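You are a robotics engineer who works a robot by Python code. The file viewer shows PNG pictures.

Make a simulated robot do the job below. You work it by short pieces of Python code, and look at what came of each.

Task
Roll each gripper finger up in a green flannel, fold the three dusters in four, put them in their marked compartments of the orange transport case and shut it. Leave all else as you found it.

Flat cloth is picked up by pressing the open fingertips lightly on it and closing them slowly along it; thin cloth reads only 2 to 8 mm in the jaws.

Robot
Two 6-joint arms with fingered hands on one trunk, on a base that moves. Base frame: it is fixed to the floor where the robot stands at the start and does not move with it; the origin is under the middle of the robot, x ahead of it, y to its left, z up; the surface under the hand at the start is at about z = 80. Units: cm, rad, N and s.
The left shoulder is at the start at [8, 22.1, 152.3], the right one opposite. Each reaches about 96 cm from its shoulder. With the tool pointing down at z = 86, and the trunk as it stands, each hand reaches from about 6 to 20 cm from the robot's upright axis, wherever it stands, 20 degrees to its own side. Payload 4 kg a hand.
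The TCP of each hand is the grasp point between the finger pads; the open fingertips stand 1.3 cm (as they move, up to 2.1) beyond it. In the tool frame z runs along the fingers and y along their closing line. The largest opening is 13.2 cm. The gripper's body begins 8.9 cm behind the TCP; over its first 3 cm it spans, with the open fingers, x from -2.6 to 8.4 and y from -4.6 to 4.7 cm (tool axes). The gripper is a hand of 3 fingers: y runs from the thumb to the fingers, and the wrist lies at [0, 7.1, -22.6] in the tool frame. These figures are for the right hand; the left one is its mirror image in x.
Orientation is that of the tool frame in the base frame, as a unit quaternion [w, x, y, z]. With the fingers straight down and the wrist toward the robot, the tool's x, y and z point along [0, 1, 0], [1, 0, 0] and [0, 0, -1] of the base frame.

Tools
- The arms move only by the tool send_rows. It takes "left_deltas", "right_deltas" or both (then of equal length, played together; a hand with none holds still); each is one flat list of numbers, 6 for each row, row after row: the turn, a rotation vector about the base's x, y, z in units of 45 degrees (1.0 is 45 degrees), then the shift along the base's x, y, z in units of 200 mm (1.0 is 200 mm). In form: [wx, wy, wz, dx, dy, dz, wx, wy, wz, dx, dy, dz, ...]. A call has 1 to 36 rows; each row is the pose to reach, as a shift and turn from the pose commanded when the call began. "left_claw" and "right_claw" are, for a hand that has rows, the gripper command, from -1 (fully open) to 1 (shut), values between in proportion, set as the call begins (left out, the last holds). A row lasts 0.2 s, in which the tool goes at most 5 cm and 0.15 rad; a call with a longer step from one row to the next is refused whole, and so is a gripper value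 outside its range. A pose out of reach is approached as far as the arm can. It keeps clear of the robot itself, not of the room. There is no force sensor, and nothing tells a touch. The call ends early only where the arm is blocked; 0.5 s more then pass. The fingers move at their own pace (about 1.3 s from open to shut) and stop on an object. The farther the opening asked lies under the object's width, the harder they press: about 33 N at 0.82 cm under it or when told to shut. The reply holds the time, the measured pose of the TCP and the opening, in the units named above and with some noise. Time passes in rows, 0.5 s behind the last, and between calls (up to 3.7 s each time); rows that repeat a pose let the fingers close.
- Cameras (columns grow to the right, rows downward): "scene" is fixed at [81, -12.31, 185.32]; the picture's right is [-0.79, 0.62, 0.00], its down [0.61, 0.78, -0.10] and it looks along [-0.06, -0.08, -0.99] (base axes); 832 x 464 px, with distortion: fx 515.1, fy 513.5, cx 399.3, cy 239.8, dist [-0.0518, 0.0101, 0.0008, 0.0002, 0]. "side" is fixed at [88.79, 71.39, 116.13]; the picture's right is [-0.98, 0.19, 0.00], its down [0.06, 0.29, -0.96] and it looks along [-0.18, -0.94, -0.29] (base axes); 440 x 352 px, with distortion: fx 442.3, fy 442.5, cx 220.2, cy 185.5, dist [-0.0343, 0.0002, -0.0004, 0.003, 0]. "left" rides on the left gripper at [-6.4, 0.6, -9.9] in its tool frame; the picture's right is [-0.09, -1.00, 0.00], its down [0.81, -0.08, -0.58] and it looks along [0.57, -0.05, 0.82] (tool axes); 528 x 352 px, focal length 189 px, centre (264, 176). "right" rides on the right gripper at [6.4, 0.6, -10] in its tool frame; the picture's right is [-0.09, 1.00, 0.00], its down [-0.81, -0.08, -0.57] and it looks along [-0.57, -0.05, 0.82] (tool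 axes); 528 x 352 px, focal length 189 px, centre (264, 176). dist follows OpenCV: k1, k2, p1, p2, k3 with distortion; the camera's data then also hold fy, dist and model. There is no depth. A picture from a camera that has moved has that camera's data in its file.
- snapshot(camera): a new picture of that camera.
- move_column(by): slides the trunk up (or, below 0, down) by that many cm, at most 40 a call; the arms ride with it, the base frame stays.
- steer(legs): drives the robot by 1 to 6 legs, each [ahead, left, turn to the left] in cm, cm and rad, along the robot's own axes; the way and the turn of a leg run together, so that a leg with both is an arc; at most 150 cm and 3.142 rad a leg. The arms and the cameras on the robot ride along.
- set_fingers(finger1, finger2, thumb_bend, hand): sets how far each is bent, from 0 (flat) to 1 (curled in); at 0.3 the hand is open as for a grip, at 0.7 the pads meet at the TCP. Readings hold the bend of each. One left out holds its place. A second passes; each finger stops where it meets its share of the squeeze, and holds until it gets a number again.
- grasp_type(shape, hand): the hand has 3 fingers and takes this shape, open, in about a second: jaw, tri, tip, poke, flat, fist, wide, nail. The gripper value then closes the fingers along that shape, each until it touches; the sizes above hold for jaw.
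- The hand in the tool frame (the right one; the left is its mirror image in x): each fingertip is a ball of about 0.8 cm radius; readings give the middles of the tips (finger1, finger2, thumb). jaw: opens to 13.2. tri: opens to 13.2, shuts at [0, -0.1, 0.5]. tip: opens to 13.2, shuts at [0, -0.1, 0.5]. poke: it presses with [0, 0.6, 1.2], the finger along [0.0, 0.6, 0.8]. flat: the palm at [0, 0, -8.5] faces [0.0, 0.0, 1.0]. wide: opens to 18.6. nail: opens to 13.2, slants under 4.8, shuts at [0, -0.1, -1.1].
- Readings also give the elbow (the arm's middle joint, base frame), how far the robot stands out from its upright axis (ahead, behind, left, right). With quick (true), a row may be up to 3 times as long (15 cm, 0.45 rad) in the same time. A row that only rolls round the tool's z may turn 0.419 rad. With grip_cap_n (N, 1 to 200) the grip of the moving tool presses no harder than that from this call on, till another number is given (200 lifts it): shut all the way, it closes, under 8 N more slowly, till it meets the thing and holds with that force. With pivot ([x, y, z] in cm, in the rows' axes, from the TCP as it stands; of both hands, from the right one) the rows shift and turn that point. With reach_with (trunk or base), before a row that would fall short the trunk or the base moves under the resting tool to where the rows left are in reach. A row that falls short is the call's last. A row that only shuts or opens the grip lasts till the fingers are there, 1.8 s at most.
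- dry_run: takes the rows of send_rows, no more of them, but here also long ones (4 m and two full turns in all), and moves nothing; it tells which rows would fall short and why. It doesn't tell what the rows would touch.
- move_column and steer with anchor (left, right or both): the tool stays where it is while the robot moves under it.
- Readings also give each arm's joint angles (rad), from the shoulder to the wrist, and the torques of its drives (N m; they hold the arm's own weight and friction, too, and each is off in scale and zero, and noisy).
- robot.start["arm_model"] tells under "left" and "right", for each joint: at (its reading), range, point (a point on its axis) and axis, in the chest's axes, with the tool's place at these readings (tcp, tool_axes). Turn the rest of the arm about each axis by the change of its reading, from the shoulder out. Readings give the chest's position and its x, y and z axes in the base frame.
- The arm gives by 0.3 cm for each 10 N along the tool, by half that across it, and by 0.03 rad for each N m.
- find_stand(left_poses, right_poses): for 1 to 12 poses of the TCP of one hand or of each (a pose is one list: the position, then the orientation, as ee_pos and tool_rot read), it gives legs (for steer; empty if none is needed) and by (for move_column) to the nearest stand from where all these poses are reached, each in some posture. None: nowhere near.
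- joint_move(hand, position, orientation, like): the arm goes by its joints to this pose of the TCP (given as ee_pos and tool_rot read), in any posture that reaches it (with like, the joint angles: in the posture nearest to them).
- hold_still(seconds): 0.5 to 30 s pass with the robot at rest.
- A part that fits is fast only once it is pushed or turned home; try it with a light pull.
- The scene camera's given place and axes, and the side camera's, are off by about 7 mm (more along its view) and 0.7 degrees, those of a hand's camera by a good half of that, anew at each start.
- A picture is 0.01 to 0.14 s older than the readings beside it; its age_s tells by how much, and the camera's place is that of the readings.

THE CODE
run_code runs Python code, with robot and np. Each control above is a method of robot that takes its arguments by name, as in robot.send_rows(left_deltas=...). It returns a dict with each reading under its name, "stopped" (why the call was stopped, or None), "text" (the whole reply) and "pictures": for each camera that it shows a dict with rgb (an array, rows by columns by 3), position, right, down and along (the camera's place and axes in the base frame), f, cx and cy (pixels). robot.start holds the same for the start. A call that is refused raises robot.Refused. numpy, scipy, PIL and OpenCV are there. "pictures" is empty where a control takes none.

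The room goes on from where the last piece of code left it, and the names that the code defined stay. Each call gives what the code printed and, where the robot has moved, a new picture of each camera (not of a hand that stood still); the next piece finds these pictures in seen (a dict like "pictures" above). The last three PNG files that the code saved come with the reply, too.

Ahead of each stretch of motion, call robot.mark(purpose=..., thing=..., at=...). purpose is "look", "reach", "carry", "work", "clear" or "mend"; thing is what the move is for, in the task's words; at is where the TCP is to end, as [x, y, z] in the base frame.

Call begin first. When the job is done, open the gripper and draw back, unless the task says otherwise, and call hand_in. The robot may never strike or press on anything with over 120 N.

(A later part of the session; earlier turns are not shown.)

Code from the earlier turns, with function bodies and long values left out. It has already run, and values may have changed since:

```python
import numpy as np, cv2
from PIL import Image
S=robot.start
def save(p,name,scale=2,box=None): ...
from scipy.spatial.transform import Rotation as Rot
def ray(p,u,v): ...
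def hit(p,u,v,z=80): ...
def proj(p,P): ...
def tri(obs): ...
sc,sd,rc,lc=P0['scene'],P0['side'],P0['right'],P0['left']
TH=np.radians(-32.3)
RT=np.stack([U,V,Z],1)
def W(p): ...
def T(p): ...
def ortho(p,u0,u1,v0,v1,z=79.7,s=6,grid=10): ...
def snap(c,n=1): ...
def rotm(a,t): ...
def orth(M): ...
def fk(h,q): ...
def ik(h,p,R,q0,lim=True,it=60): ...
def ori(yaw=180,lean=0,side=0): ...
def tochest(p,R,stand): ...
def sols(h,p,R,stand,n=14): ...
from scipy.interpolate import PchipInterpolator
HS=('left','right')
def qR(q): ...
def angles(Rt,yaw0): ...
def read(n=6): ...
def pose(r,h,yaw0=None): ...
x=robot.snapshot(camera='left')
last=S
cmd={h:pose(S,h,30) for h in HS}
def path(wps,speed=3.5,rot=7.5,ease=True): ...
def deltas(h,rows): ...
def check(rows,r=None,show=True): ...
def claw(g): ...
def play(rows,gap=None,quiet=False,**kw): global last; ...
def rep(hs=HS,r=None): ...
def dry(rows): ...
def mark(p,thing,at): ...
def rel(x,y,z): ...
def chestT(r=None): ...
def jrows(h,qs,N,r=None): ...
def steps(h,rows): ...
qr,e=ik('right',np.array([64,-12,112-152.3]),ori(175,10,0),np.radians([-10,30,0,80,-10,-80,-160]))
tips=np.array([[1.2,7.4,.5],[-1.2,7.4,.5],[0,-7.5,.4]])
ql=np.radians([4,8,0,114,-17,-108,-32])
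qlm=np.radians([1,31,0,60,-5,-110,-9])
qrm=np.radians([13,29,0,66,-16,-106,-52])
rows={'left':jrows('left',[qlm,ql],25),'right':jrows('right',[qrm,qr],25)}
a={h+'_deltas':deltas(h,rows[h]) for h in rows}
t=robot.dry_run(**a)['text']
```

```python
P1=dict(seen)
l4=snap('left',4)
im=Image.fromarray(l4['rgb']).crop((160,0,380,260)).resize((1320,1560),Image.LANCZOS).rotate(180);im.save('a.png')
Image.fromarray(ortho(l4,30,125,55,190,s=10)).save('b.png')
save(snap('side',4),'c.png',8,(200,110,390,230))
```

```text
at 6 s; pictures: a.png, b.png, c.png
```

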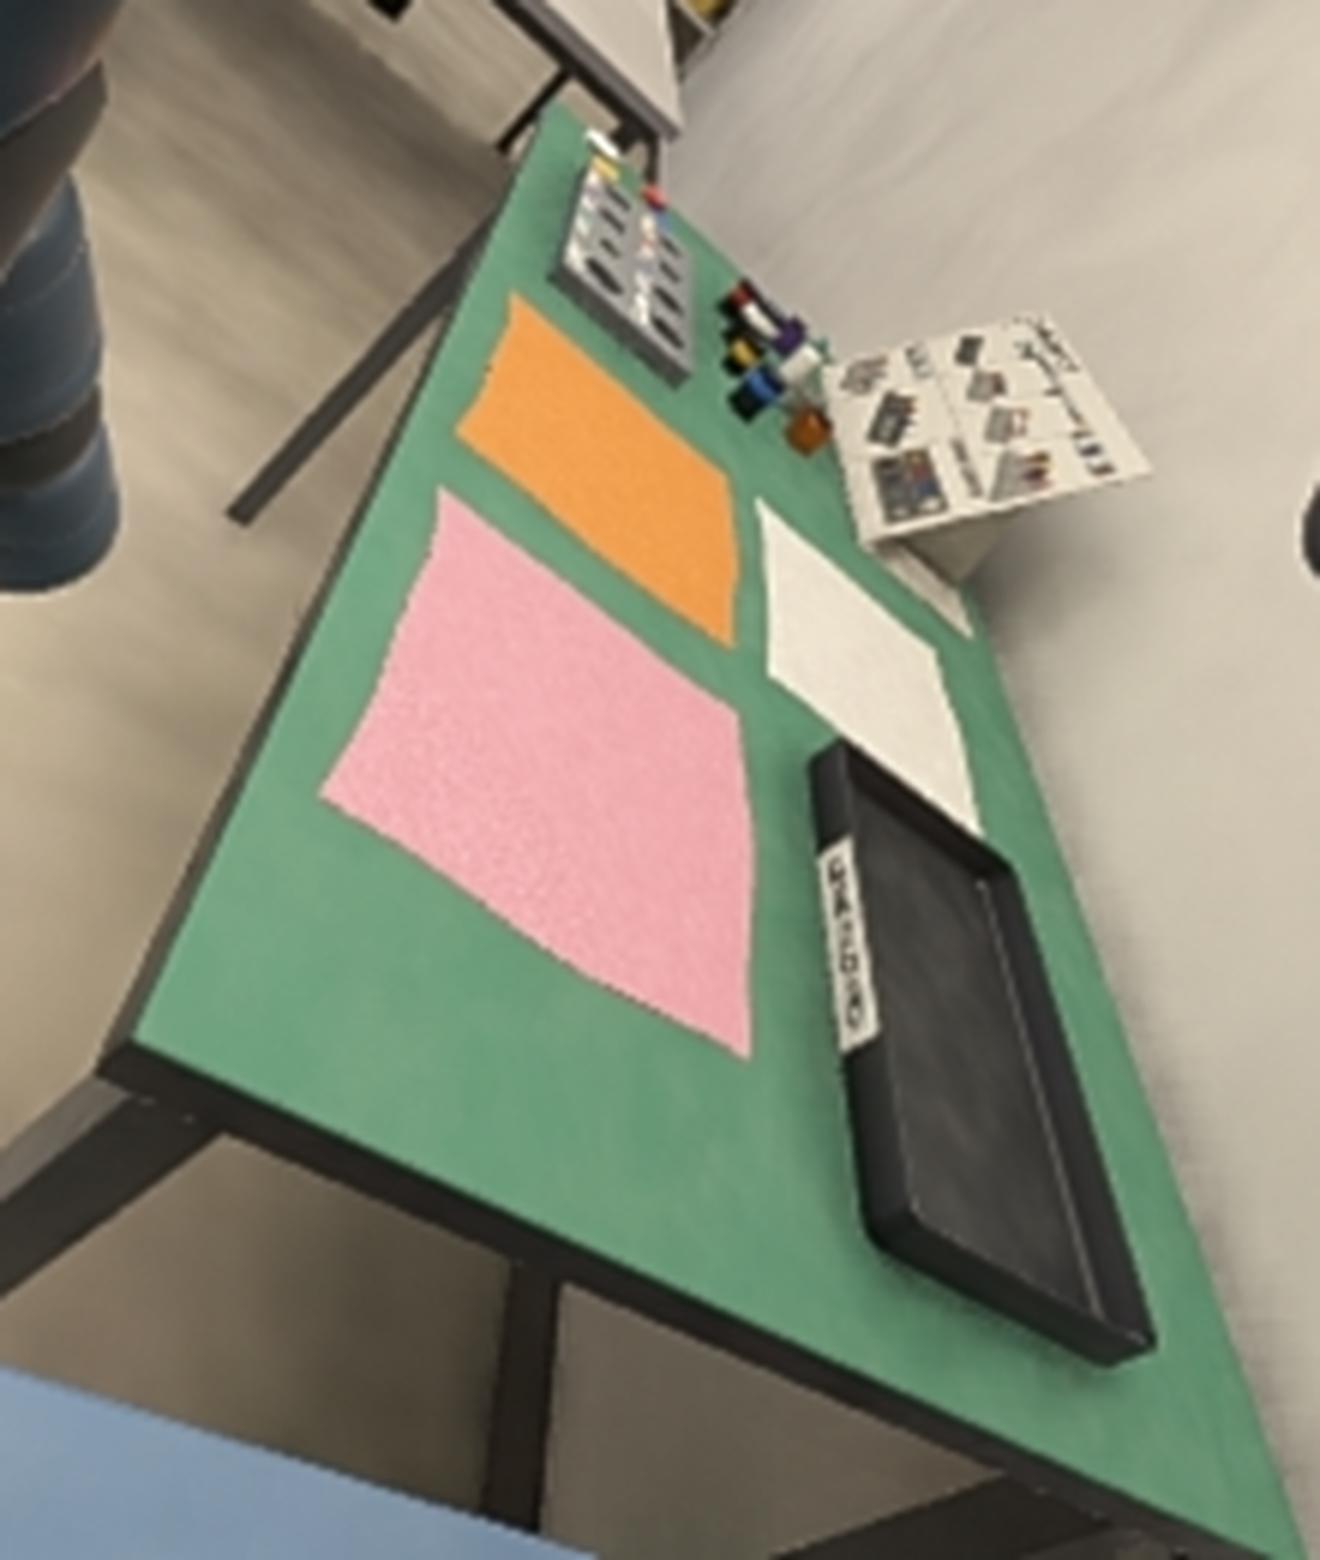

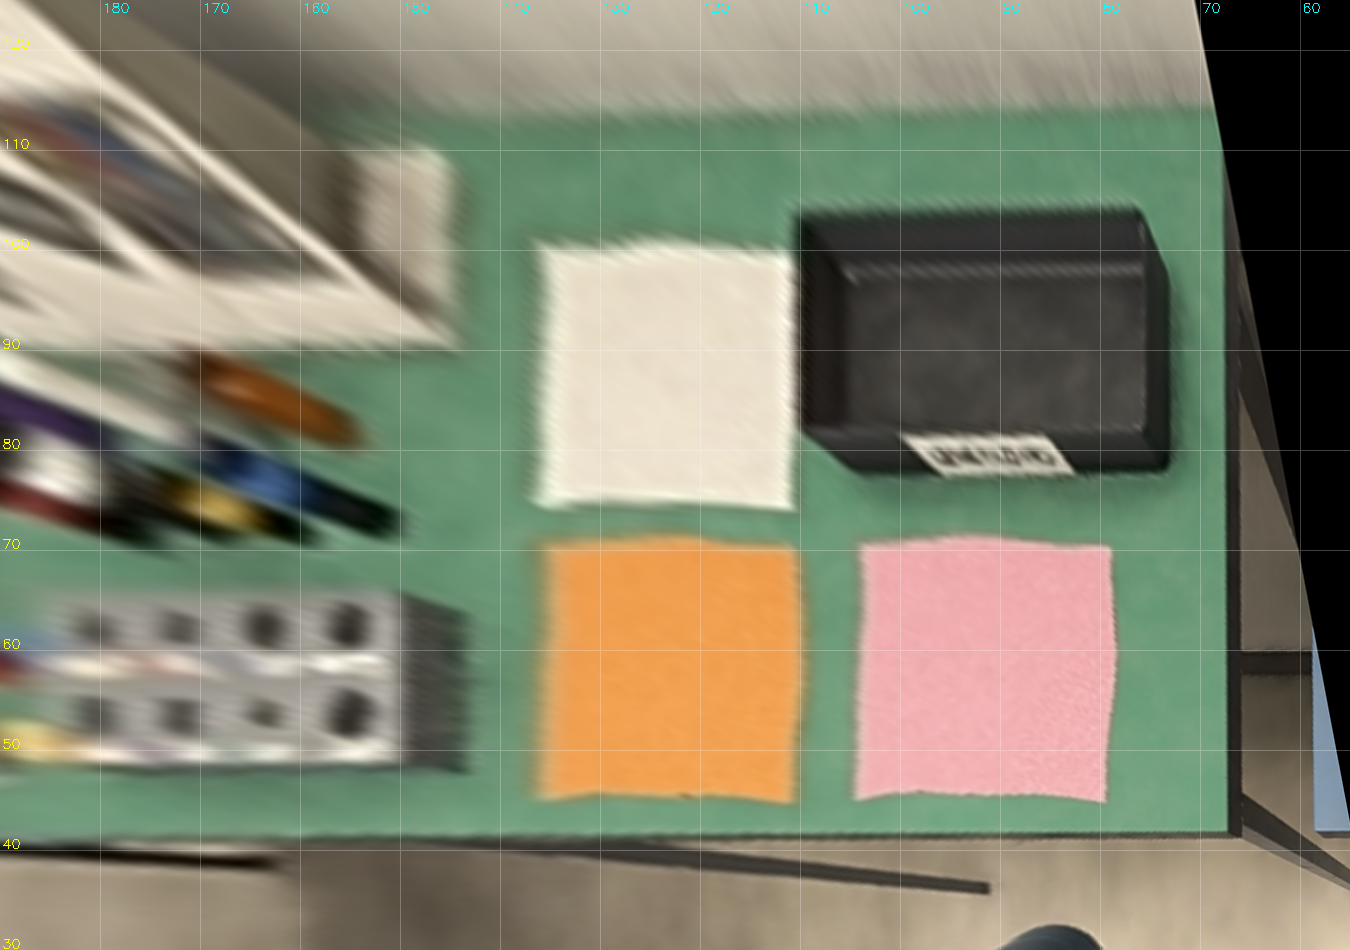

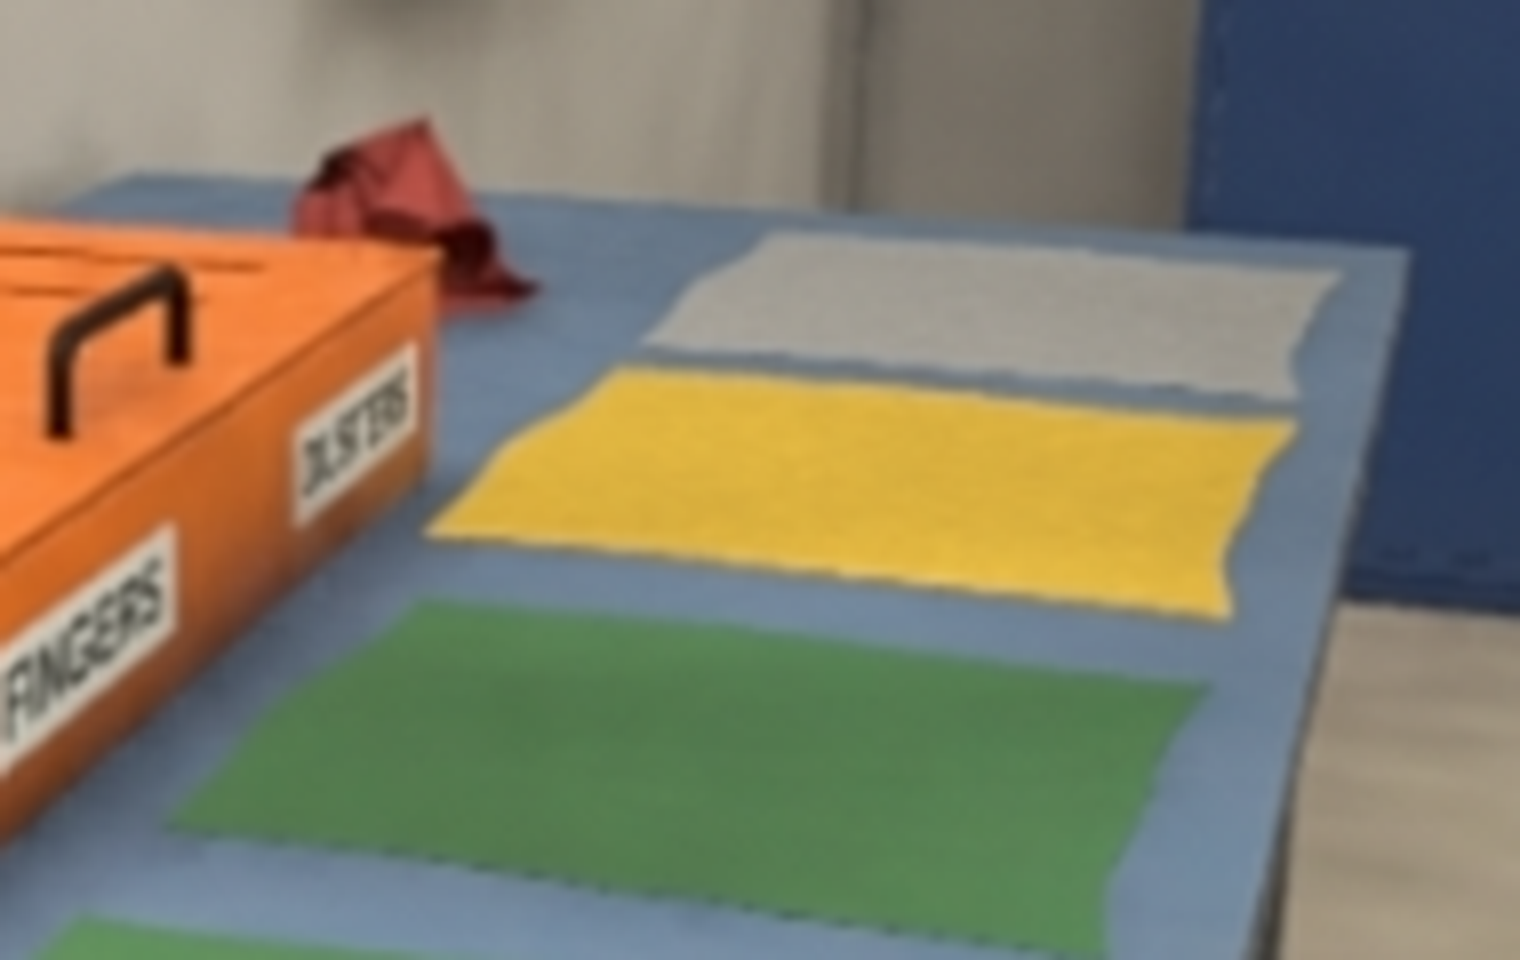

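```python
sc4=snap('scene',4);r4=snap('right',4);sd4=snap('side',4)
Image.fromarray(np.hstack([ortho(sc4,70,120,5,65,z=81.2,s=14,grid=5),ortho(r4,70,120,5,65,z=81.2,s=14,grid=5)])).save('a.png')
save(sd4,'b.png',10,(40,180,180,300))
for st in [(28,34,0,138),(31,34,0,138),(33,36,0,138),(28,36,0,133),(30,38,0,135)]:
    for h,p,R in [('right',(110.4,21,80.9),ori(180,10)),('right',(108,21,93),ori(180,10)),('left',(78.9,49,80.9),ori(-181))]: print(st,h,p,[np.degrees(q).round().astype(int).tolist() for q in sols(h,p,R,st)])
```

```text
(28, 34, 0, 138) right (110.4, 21, 80.9) []
(28, 34, 0, 138) right (108, 21, 93) [[-8, 41, 0, 58, -8, -50, -169]]
(28, 34, 0, 138) left (78.9, 49, 80.9) []
(31, 34, 0, 138) right (110.4, 21, 80.9) [[-8, 44, 0, 31, -14, -27, -162]]
(31, 34, 0, 138) right (108, 21, 93) [[-9, 35, 0, 69, -8, -54, -169]]
(31, 34, 0, 138) left (78.9, 49, 80.9) []
(33, 36, 0, 138) right (110.4, 21, 80.9) [[-7, 37, 0, 45, -10, -33, -167]]
(33, 36, 0, 138) right (108, 21, 93) [[-7, 31, 0, 75, -6, -57, -172]]
(33, 36, 0, 138) left (78.9, 49, 80.9) [[-16, -9, 0, 110, -11, -63, -163]]
(28, 36, 0, 133) right (110.4, 21, 80.9) [[-6, 49, 0, 31, -9, -31, -168]]
(28, 36, 0, 133) right (108, 21, 93) []
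(28, 36, 0, 133) left (78.9, 49, 80.9) [[-14, -1, 0, 110, -9, -71, -167]]
(30, 38, 0, 135) right (110.4, 21, 80.9) [[-5, 43, 0, 39, -7, -33, -171]]
(30, 38, 0, 135) right (108, 21, 93) []
(30, 38, 0, 135) left (78.9, 49, 80.9) [[-18, -3, 0, 110, -12, -68, -162]]
at 6 s; pictures: a.png, b.png
```

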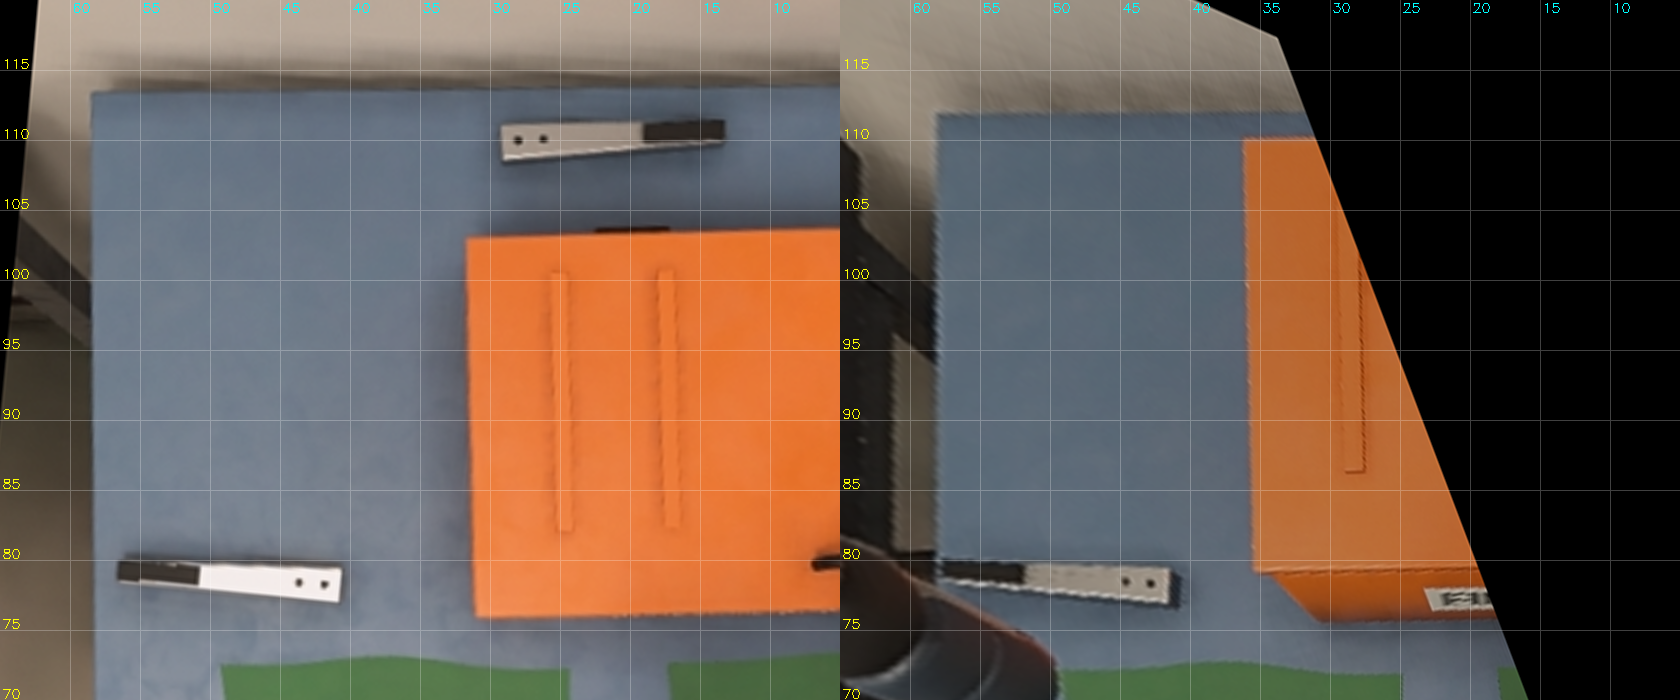

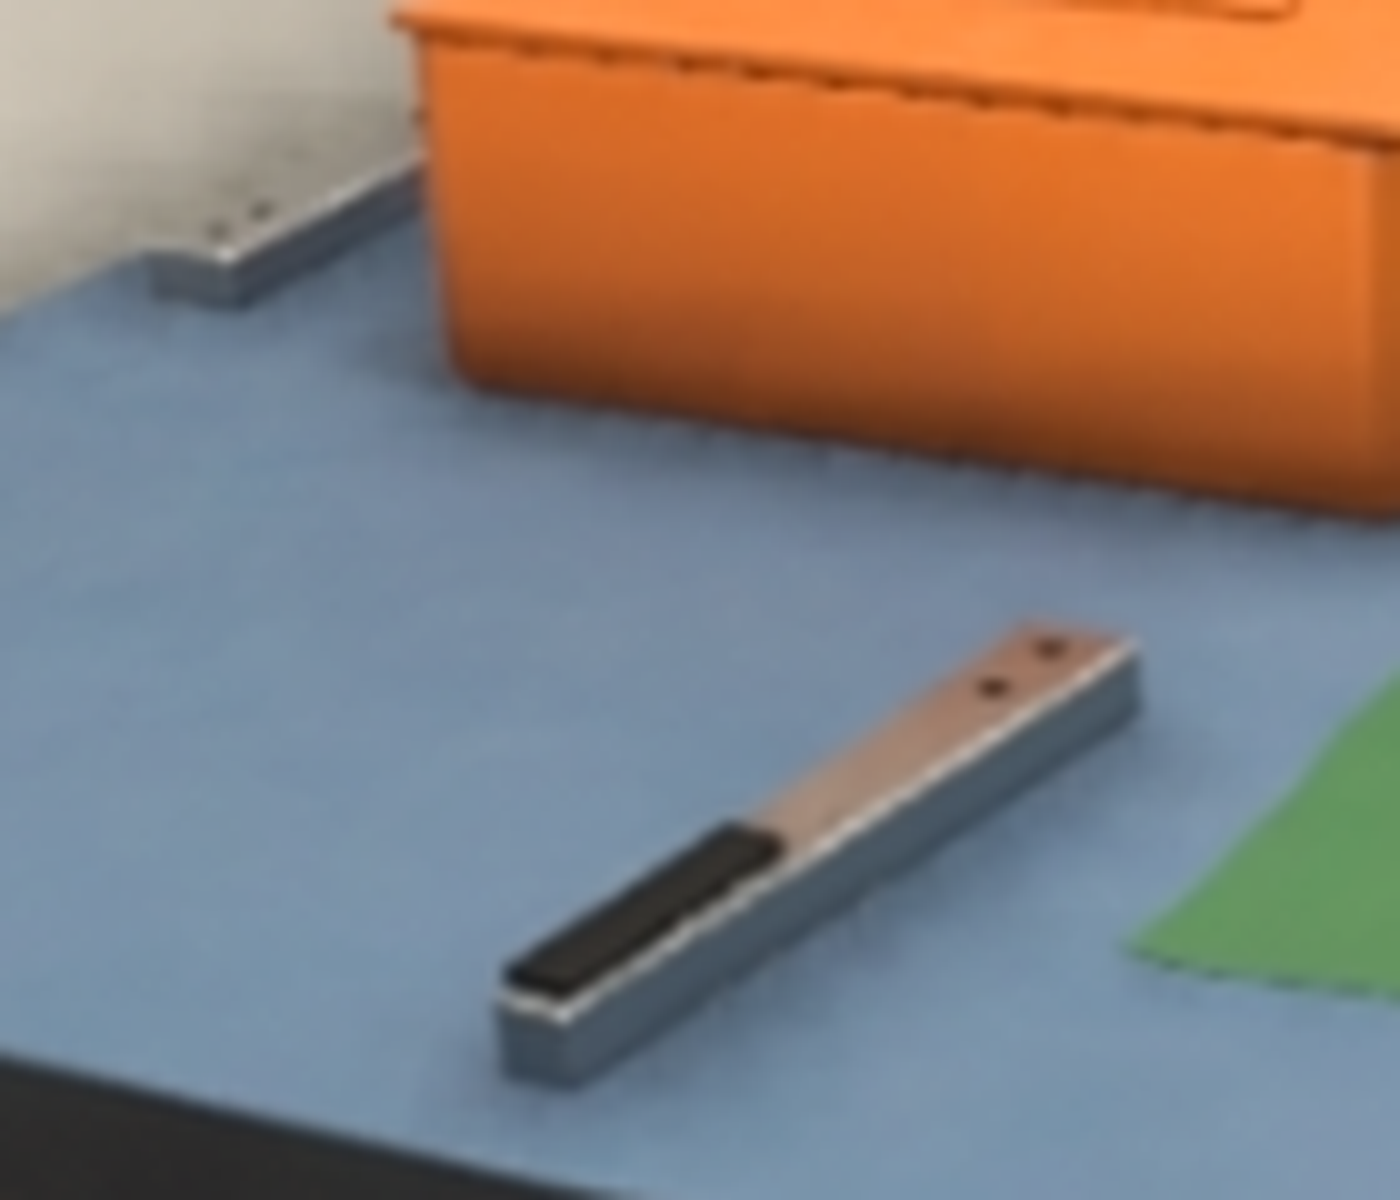

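```python
def basepose(r=None):
    x,y,t=(r or last)['robot x, y, heading'];p=T([x,y,0]);return np.array([p[0],p[1],np.degrees(t-TH)])
def resync(dyaw=0):
    for h in HS:cmd[h]=pose(last,h,cmd[h][3]+dyaw)
def drive(*tg,**kw):
    global last
    b=basepose();b0=b.copy();legs=[]
    for g in tg:
        g=np.array(list(g)+[0]*(3-len(g)),float)
        d=(rotm([0,0,1],-np.radians(b[2]))@np.r_[g[:2]-b[:2],0])[:2];t=np.radians(g[2]-b[2])
        if abs(t)>1e-4:d=np.linalg.solve(np.array([[np.sin(t),-(1-np.cos(t))],[1-np.cos(t),np.sin(t)]])/t,d)
        legs.append([float(d[0]),float(d[1]),float(t)]);b=g
    last=robot.steer(legs=legs,**kw);resync(basepose()[2]-b0[2]);print(legs,last['stopped'],'base',basepose());rep()
def column(by,**kw):
    global last
    last=robot.move_column(by=by,**kw);resync();print(last['stopped'],'chest',T(last['chest position']))
mark('reach','gripper finger beside the left flannel',[67,66,111])
drive((7,38,0))
column(-14)
rep()
```

```text
[[17.612504398475405, 35.508722611108645, -0.5617413483941683]] None base [ 7.37 38.28 -0.42]
left at [ 67.85  65.73 111.15 -28.95  48.49   1.34] err [0. 0. 0. 0. 0. 0.] gap 13.19 q [   4.    8.    0.  115.  -17. -109.  -32.]
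right at [ 71.31  25.8  111.83 174.55   9.52   0.06] err [0. 0. 0. 0. 0. 0.] gap 5.49 q [ -13.   19.    0.  103.  -14.  -74. -164.]
None chest [  7.74  38.1  138.29]
left at [ 67.95  65.66  97.3  -28.95  48.49   1.34] err [0. 0. 0. 0. 0. 0.] gap 13.19 q [   4.    8.    0.  116.  -17. -109.  -32.]
right at [ 71.51  25.7   97.82 174.55   9.52   0.06] err [0. 0. 0. 0. 0. 0.] gap 5.49 q [ -13.   19.    0.  103.  -14.  -74. -164.]
at 12 s; pictures: scene, right, left, side
```

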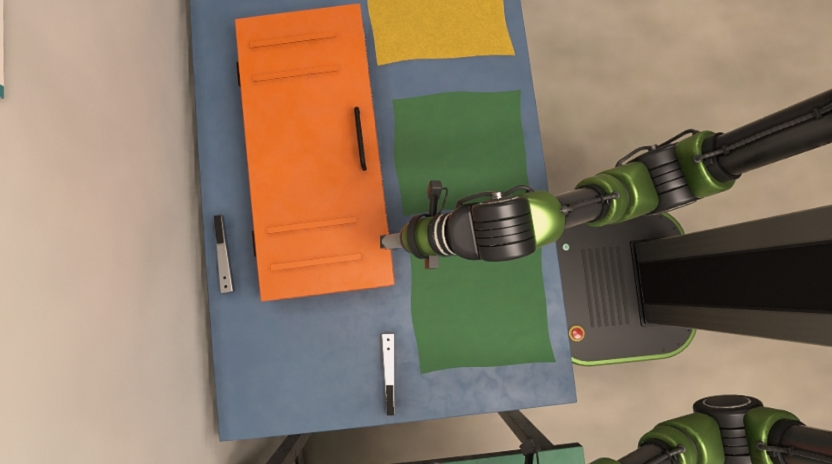

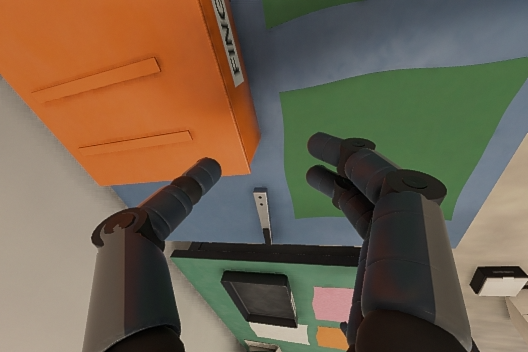

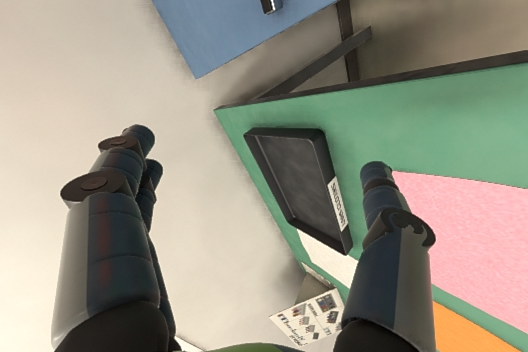

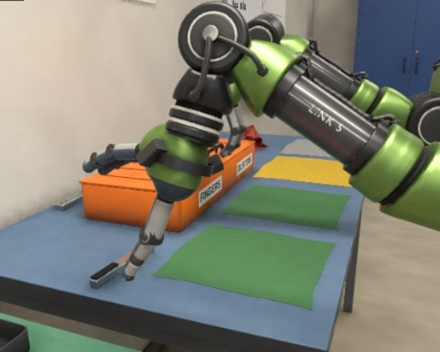

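```python
def qfor(h,w,q0=None,r=None):
    cp,Rc=chestT(r);w=np.array(w,float)
    if q0 is None:q0=np.radians([-15,10,0,90,-12,-60,-160])
    q,e=ik(h,Rc.T@(w[:3]-cp),Rc.T@ori(*w[3:]),q0)
    if e>0.1:print('IK err',h,w,e)
    return q
gl=[78.6,48,88,-180,0,0];gr=[50,26,92,180,0,0]
N=22
rows={'left':jrows('left',[qfor('left',gl)],N),'right':jrows('right',[qfor('right',gr)],N)}
rows['left'][-1]=gl;rows['right'][-1]=gr
print(rows['left'][::2]);print([steps(h,rows[h]) for h in HS]);check(rows)
def safe(rows):
    for h in rows:
        s=steps(h,rows[h])
        if s[0]>4.95 or s[1]>0.149:print('step too long',h,s);return False
    t=robot.dry_run(**{h+'_deltas':deltas(h,rows[h][:36]) for h in rows})['text']
    if 'fall short' in t:print(t);return False
    return True
if safe(rows):
    mark('reach','first gripper finger',gl);play(rows,gap=5.0);print(last['left_fingertips'],last['right_fingertips'])
```

```text
[[  68.19   64.85   97.3   -34.57   48.19    4.9 ]
 [  70.11   61.63   96.23  -55.28   43.95   16.64]
 [  71.46   58.63   95.13  -72.87   37.58   24.44]
 [  72.37   55.99   94.01  -87.92   30.17   28.65]
 [  72.99   53.76   92.88 -101.38   22.53   29.96]
 [  73.47   51.98   91.77 -114.05   15.28   28.95]
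 [  73.96   50.64   90.72 -126.48    8.91   26.01]
 [  74.59   49.68   89.78 -138.99    3.83   21.45]
 [  75.46   49.02   88.99 -151.68    0.42   15.61]
 [  76.64   48.54   88.39 -164.43   -1.05    8.9 ]
 [  78.17   48.11   88.04 -176.95   -0.47    1.78]]
[(np.float64(2.002838487283326), 0.1335023915465838), (np.float64(1.093309548048362), 0.009271398391313931)]
left 22 rows; err 0.02 at 21 qmin [ -12.    8.    0.   68.  -17. -108. -166.] qmax [  4.  32.   0. 114.  -9. -61. -35.] maxstep 6.0 elbow zmin 101.7 wrist umax 71.5
right 22 rows; err 0.01 at 9 qmin [ -20.   -9.    0.  104.  -14.  -82. -164.] qmax [ -13.   18.    0.  129.  -13.  -75. -163.] maxstep 1.0 elbow zmin 100.6 wrist umax 60.2
wrist dist min 32.5
left at [  78.45   47.95   87.95 -179.96   -0.16    0.05] err [-0.15 -0.05 -0.05  0.04 -0.16  0.05] gap 4.83 q [ -12.   32.    0.   69.   -9.  -61. -166.]
right at [ 50.    25.84  92.07 180.04   0.2    0.11] err [-0.   -0.16  0.07  0.04  0.2   0.11] gap 4.92 q [ -20.   -9.    0.  129.  -13.  -82. -163.]
[[-1.25, 3.16, 0.5], [1.18, 3.2, 0.6], [-0.07, -3.37, 0.44]] [[1.26, 3.27, 0.46], [-1.26, 3.3, 0.49], [-0.02, -3.37, 0.39]]
at 17 s; pictures: scene, right, left, side
```

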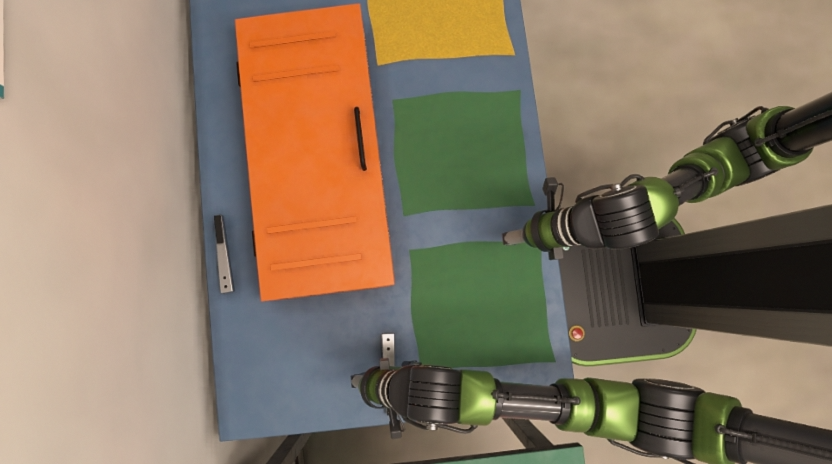

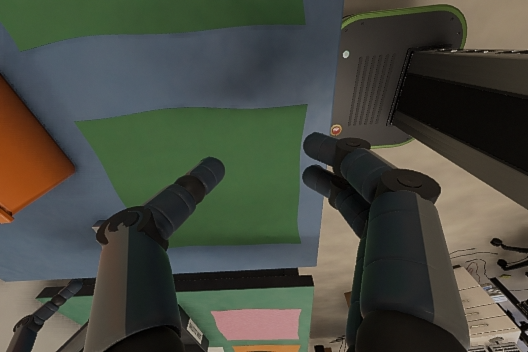

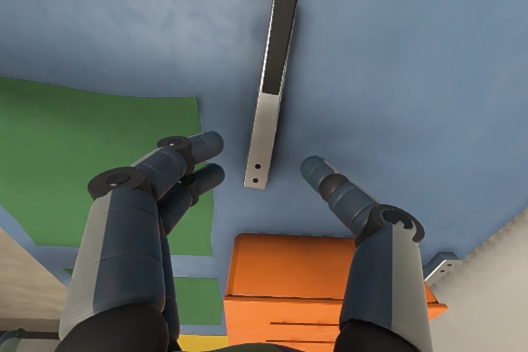

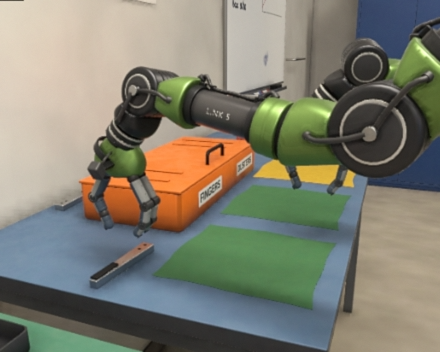

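```python
P2={c:snap(c,3) for c in('scene','side','left','right')}
views=[('scene',sc4),('side',sd4),('right',rc),('left',lc),('right',r4),('right',P2['right']),('left',P2['left'])]
PT={'g1FL':(72.2,49.3),'g1NL':(45,50),'g1FR':(72,24.2),'g1NR':(44.7,24.8),'g2FL':(72.3,17),'g2FR':(72.2,-7.9),'g2NL':(45.1,17.6),'g2NR':(44.9,-7.6),'yNL':(45,-15.5),'yFL':(75,-15.8),'tab':(41.7,58.5)}
def greenness(p):
    a=p['rgb'].astype(np.float32)+3;return np.log(a[...,1]/a[...,2])
def refine(p,uv,win=5):
    g=greenness(p);c=np.array([[uv]],np.float32)
    for w in(win+2,win):c=cv2.cornerSubPix(g,c,(w,w),(-1,-1),(3,50,1e-3))
    return c[0,0]
tiles=[];OBS=[]
for i,(c,p) in enumerate(views):
    row=[]
    for k,(u,v) in PT.items():
        X=W([u,v,79.8]);uv=proj(p,X)[0];H,Wd=p['rgb'].shape[:2];t=np.zeros((144,144,3),np.uint8)
        if (X-p['position'])@p['along']>3 and 9<uv[0]<Wd-9 and 9<uv[1]<H-9:
            q=refine(p,uv,4);OBS.append((i,k,q))
            M=np.array([[6,0,72-6*q[0]],[0,6,72-6*q[1]]],float);t=cv2.warpAffine(p['rgb'],M,(144,144),flags=cv2.INTER_CUBIC)
            cv2.circle(t,(72,72),2,(255,0,0),-1);cv2.putText(t,f'{i} {k}',(2,12),0,0.45,(255,255,255),1)
        row.append(t)
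    tiles.append(np.hstack(row))
Image.fromarray(np.vstack(tiles)).save('a.png')
save(P2['left'],'b.png',3)
```

```text
at 17 s; pictures: a.png, b.png
```

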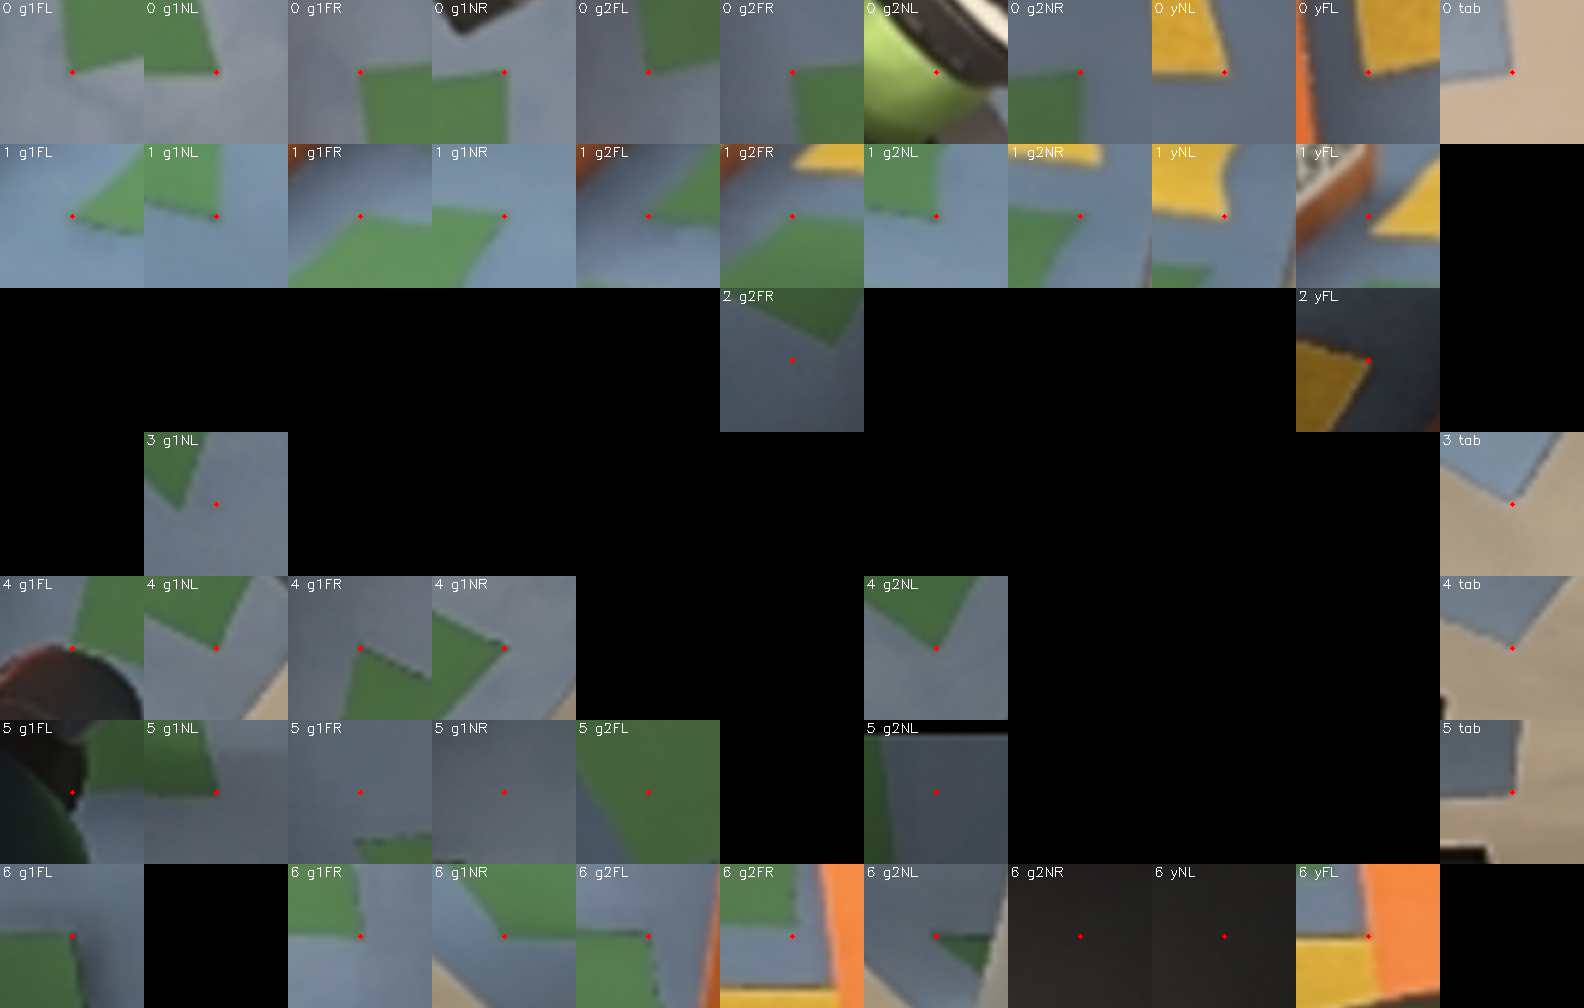

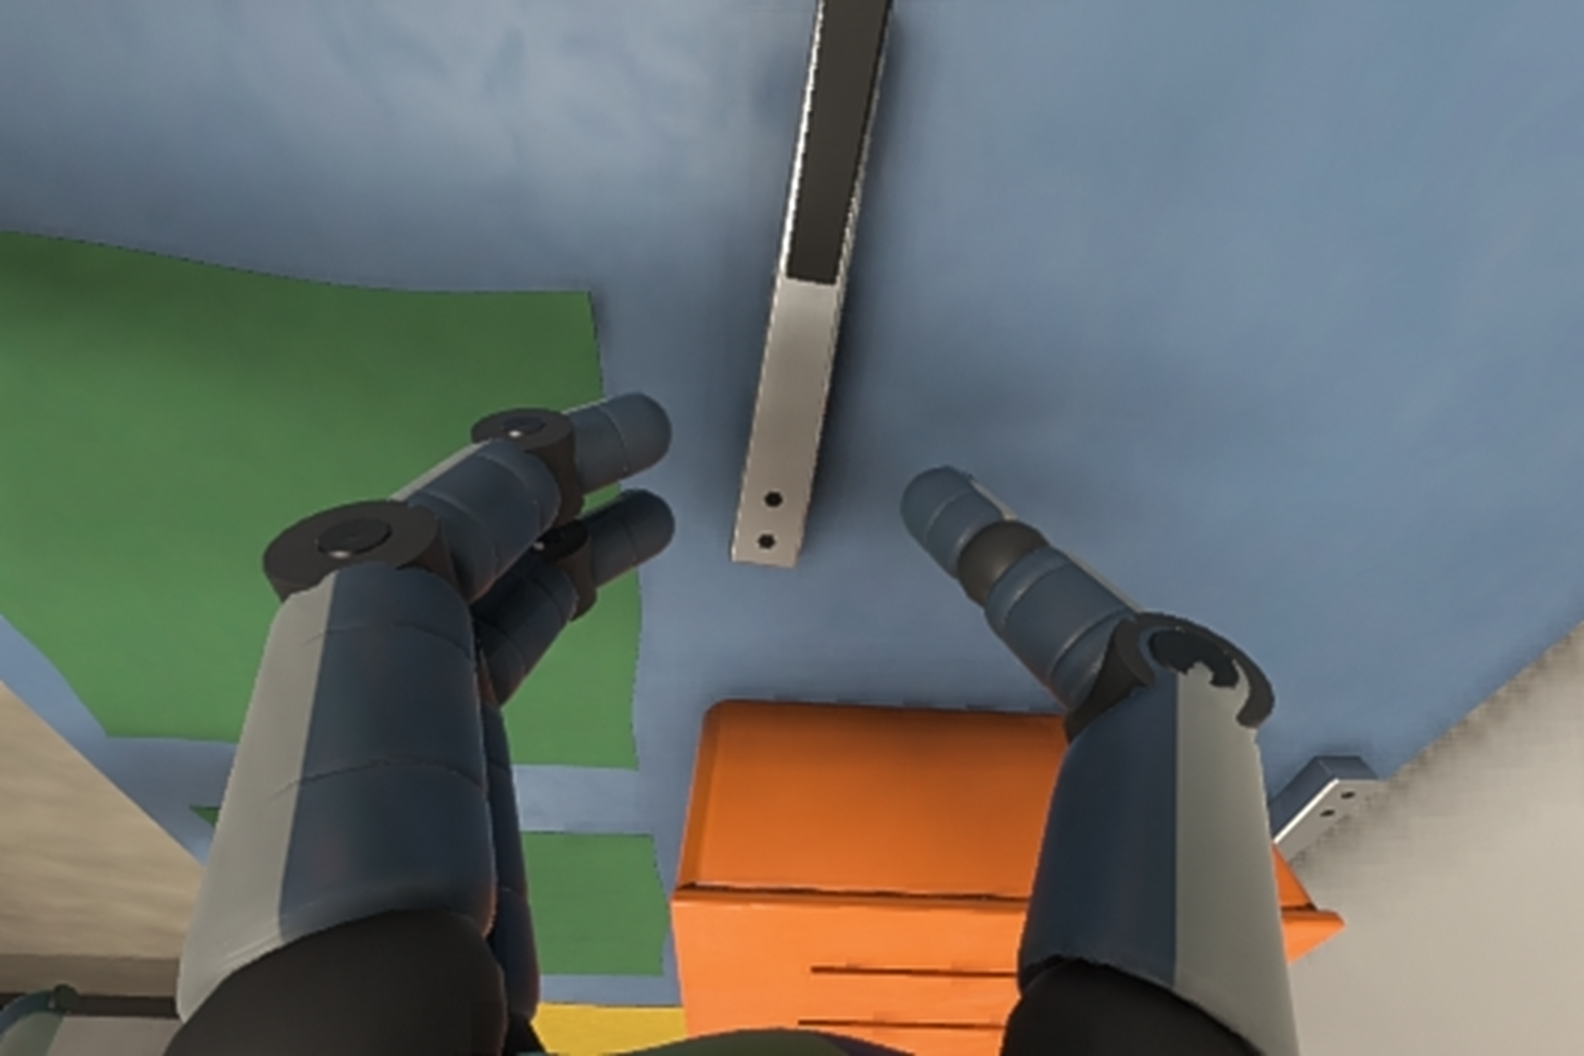

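```python
from scipy.optimize import least_squares
bad={(0,'g2NL'),(1,'yFL'),(2,'g2FR'),(3,'g1NL'),(4,'g1FL'),(5,'g1FL'),(5,'g1FR'),(5,'g1NR'),(5,'g2FL'),(5,'g2NL'),(6,'g2FR'),(6,'g2NR'),(6,'yNL'),(6,'yFL')}
O=[o for o in OBS if (o[0],o[1]) not in bad]
for i,k,uv in [(2,'g2FR',(282.3,144.2)),(2,'yNL',(11.3,91.4)),(3,'g1NL',(212,72.5)),(5,'g1FR',(76,122)),(5,'g1NR',(307,104)),(5,'g2FL',(18,50)),(5,'g2NL',(304,24)),(6,'g2FR',(220.5,324.3)),(1,'yFL',(252.6,176.5))]:
    q=refine(views[i][1],uv,3);print(i,k,uv,q);O.append((i,k,q if np.linalg.norm(q-uv)<2 else np.array(uv)))
CAMS=['scene','side','left','right']
def corr(p,x):
    B=np.stack([p['right'],p['down'],p['along']],1);B2=B@Rot.from_rotvec(x[3:]).as_matrix();q=dict(p)
    q['position']=np.array(p['position'])+B@x[:3];q['right'],q['down'],q['along']=B2.T;return q
keys=list(PT)
# fingertip ball centres seen by the hand cameras
def tipw(r,h):return np.array(r[h+'_ee_pos'])+np.array(r[h+'_fingertips'])@qR(r[h+'_tool_rot']).T
TIP=[(6,tipw(last,'left')[0],(634/3-.5,430/3-.5)),(6,tipw(last,'left')[1],(642/3-.5,522/3-.5)),(6,tipw(last,'left')[2],(940/3-.5,503/3-.5))]
print(proj(P2['left'],tipw(last,'left')),[t[2] for t in TIP],proj(P2['right'],tipw(last,'right')))
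nv=len(views)
def res(x):
    C={c:x[6*i:6*i+6] for i,c in enumerate(CAMS)};zt=x[24];pp=x[25:25+2*len(keys)].reshape(-1,2);dv=x[25+2*len(keys):].reshape(-1,6)
    vs=[corr(p,C[c]+(dv[i] if c in HS else 0)) for i,(c,p) in enumerate(views)];r=[]
    for i,k,q in O:
        X=W([*pp[keys.index(k)],zt-(0.15 if k=='tab' else 0)]);r+=list((proj(vs[i],X)[0]-q)/0.6)
    for c in CAMS:
        s=1 if c in('scene','side') else .55;r+=list(C[c][:3]/np.array([.5,.5,.8])/s)+list(C[c][3:]/np.radians(.5)/s)
    r+=list((dv/np.array([.07]*3+[.003]*3)).ravel())
    return np.array(r)
x0=np.r_[np.zeros(24),79.8,np.array([PT[k] for k in keys]).ravel(),np.zeros(6*nv)]
s=least_squares(res,x0,loss='soft_l1');x=s.x;cov=np.linalg.inv(s.jac.T@s.jac)
CAL={c:x[6*i:6*i+6] for i,c in enumerate(CAMS)}
for c in CAMS:print(c,CAL[c][:3],np.degrees(CAL[c][3:]))
print('z',x[24],np.sqrt(cov[24,24]),'rms',np.sqrt(np.mean(s.fun[:2*len(O)]**2))*.6)
print(dict(zip(keys,x[25:25+2*len(keys)].reshape(-1,2).round(2).tolist())))
print(proj(corr(P2['left'],CAL['left']),tipw(last,'left')),proj(corr(P2['right'],CAL['right']),tipw(last,'right')))
save(P2['right'],'a.png',3)
```

```text
2 g2FR (282.3, 144.2) [282.26 143.98]
2 yNL (11.3, 91.4) [11.31 91.52]
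3 g1NL (212, 72.5) [211.38  72.55]
5 g1FR (76, 122) [ 73.98 121.35]
5 g1NR (307, 104) [306.7  104.08]
5 g2FL (18, 50) [19.61 50.78]
5 g2NL (304, 24) [304.72  24.21]
6 g2FR (220.5, 324.3) [220.14 324.52]
1 yFL (252.6, 176.5) [251.41 172.96]
[[210.11 143.51]
 [212.35 175.88]
 [313.65 169.47]] [(210.83333333333334, 142.83333333333334), (213.5, 173.5), (312.8333333333333, 167.16666666666666)] [[318.43 140.68]
 [316.02 175.43]
 [212.35 168.48]]
scene [ 0.01 -0.04  0.86] [-0.41 -0.   -0.12]
side [-0.25 -0.21 -0.25] [ 0.03 -0.26  0.07]
left [ 0.02 -0.   -0.15] [-0.2   0.06 -0.01]
right [ 0.02 -0.19 -0.08] [-0.03 -0.04 -0.15]
z 80.14409921706738 0.28082088434984015 rms 0.287618216080604
{'g1FL': [72.4, 49.86], 'g1NL': [45.42, 50.33], 'g1FR': [72.21, 25.02], 'g1NR': [45.24, 25.4], 'g2FL': [72.78, 17.87], 'g2FR': [72.51, -6.89], 'g2NL': [45.73, 18.36], 'g2NR': [45.62, -6.43], 'yNL': [45.76, -14.31], 'yFL': [74.89, -14.83], 'tab': [42.01, 58.74]}
[[210.2  143.3 ]
 [212.4  175.27]
 [312.51 168.95]] [[317.83 144.16]
 [315.44 178.28]
 [212.46 171.21]]
at 17 s; pictures: a.png
```

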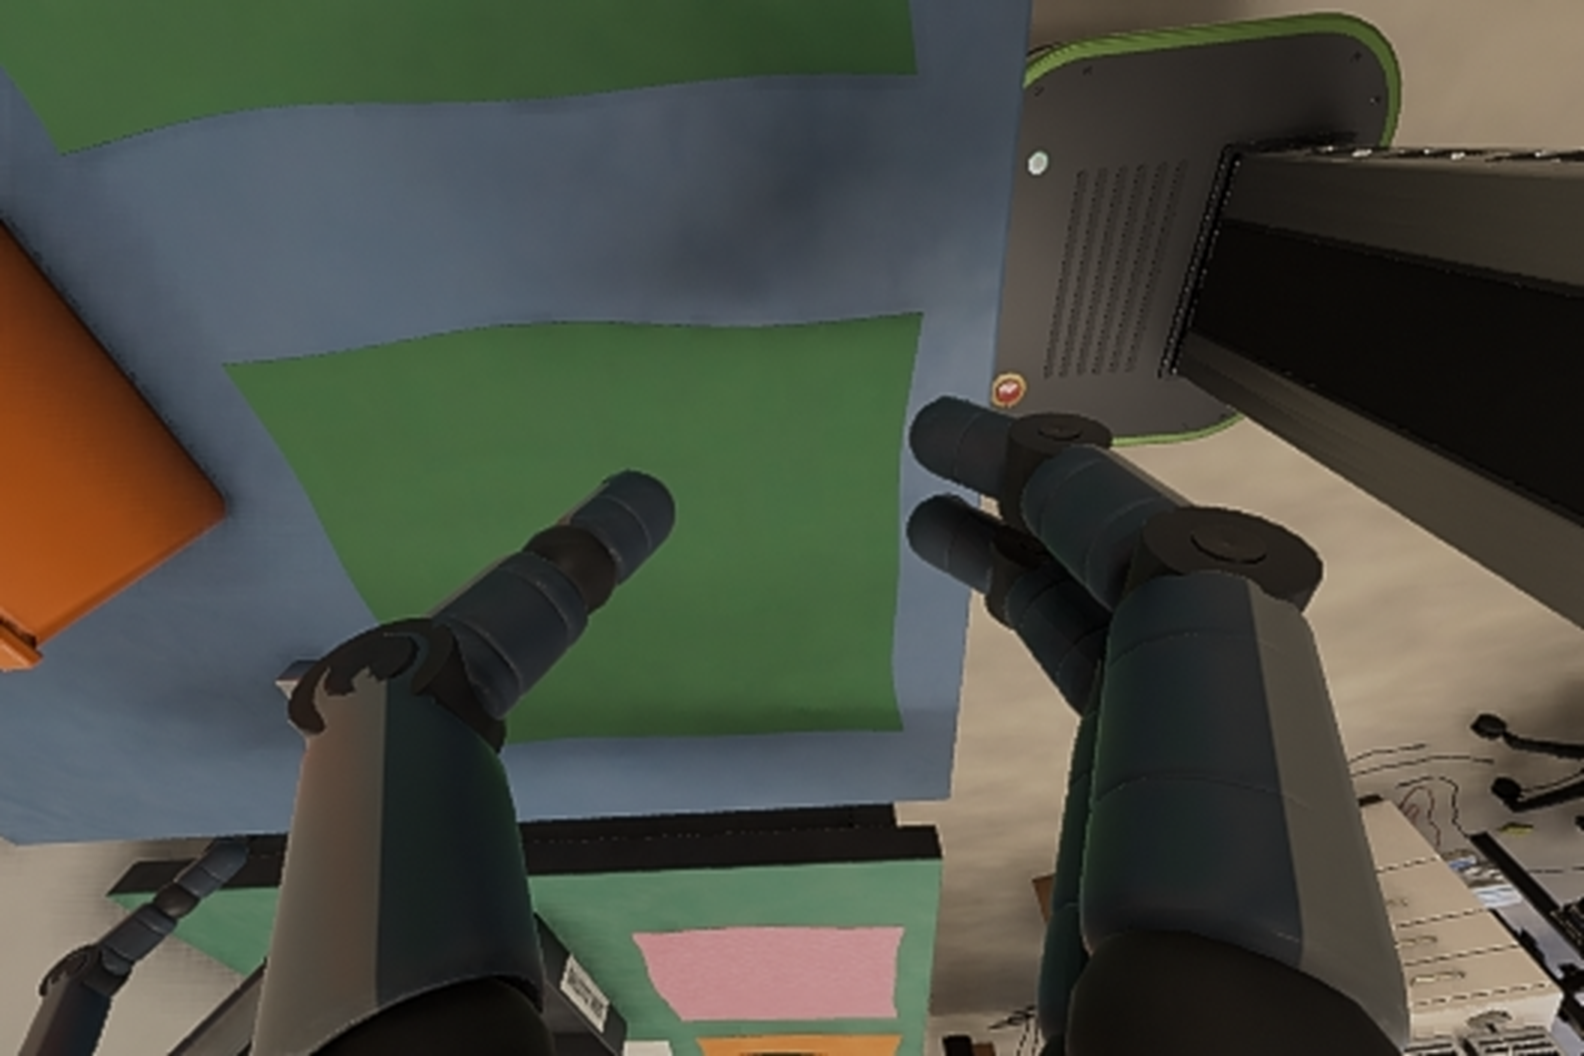

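```python
def px(u,v,s=3,o=(0,0)):return np.array([(u+.5)/s-.5+o[0],(v+.5)/s-.5+o[1]])
TIP=[(6,X,px(*uv)) for X,uv in zip(tipw(last,'left'),[(634,431),(640,525),(940,505)])]+[(5,X,px(*uv)) for X,uv in zip(tipw(last,'right'),[(948,437),(942,530),(636,510)])]
def res2(x):
    C={c:x[6*i:6*i+6] for i,c in enumerate(CAMS)};r=[]
    for i,X,q in TIP:r+=list((proj(corr(views[i][1],C[views[i][0]]),X)[0]-q)/1.2)
    return np.r_[res(x),r]
s=least_squares(res2,x,loss='soft_l1');x=s.x;cov=np.linalg.inv(s.jac.T@s.jac)
CAL={c:x[6*i:6*i+6] for i,c in enumerate(CAMS)}
for c in CAMS:print(c,CAL[c][:3],np.degrees(CAL[c][3:]))
print('z',x[24],np.sqrt(cov[24,24]),'rms',np.sqrt(np.mean(s.fun[:2*len(O)]**2))*.6,s.fun[-12:])
print(dict(zip(keys,x[25:25+2*len(keys)].reshape(-1,2).round(2).tolist())))
def cs(c,n=2):return corr(snap(c,n),CAL[c])
L=corr(P2['left'],CAL['left']);SC=corr(sc4,CAL['scene']);SD=corr(sd4,CAL['side'])
for a,b in [((773,498),(993,687)),((766,541),(1048,648)),((732,560),(1137,642)),((795,566),(1027,622))]:
    X,e=tri([(L,*px(*a)),(SD,*px(*b,10,(40,180)))]);print(T(X),e)
for a,b in [((1347,795),(218,230)),((1328,813),(261,210))]:
    X,e=tri([(L,*px(*a)),(SD,*px(*b,10,(40,180)))]);print('f2',T(X),e)
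Image.fromarray(np.hstack([ortho(SC,70,120,5,65,z=81.4,s=14,grid=5),ortho(L,70,120,5,65,z=81.4,s=14,grid=5)])).save('a.png')
```

```text
scene [ 0.01 -0.03  0.74] [-0.41  0.01 -0.14]
side [-0.2  -0.33 -0.29] [ 0.04 -0.29  0.06]
left [-0.    0.02 -0.22] [-0.27  0.05 -0.02]
right [ 0.11 -0.13 -0.2 ] [-0.08 -0.1  -0.21]
z 80.2977423743163 0.13615969214158993 rms 0.28627030530140934 [-0.01 -0.43  0.08 -0.01 -0.27  0.31  0.32 -1.6   0.17  0.8   0.14  0.41]
{'g1FL': [72.39, 49.86], 'g1NL': [45.41, 50.33], 'g1FR': [72.2, 25.04], 'g1NR': [45.23, 25.4], 'g2FL': [72.77, 17.88], 'g2FR': [72.53, -6.86], 'g2NL': [45.71, 18.36], 'g2NR': [45.63, -6.42], 'yNL': [45.77, -14.3], 'yFL': [74.91, -14.79], 'tab': [42.01, 58.72]}
[78.3  44.28 81.8 ] [0.03, 0.03]
[78.19 42.5  81.85] [0.03, 0.03]
[76.99 41.33 81.65] [0.01, 0.01]
[79.33 41.37 81.73] [0.03, 0.03]
f2 [109.28  29.06  81.87] [0.01, 0.01]
f2 [109.75  27.01  81.68] [0.01, 0.01]
at 17 s; pictures: a.png
```

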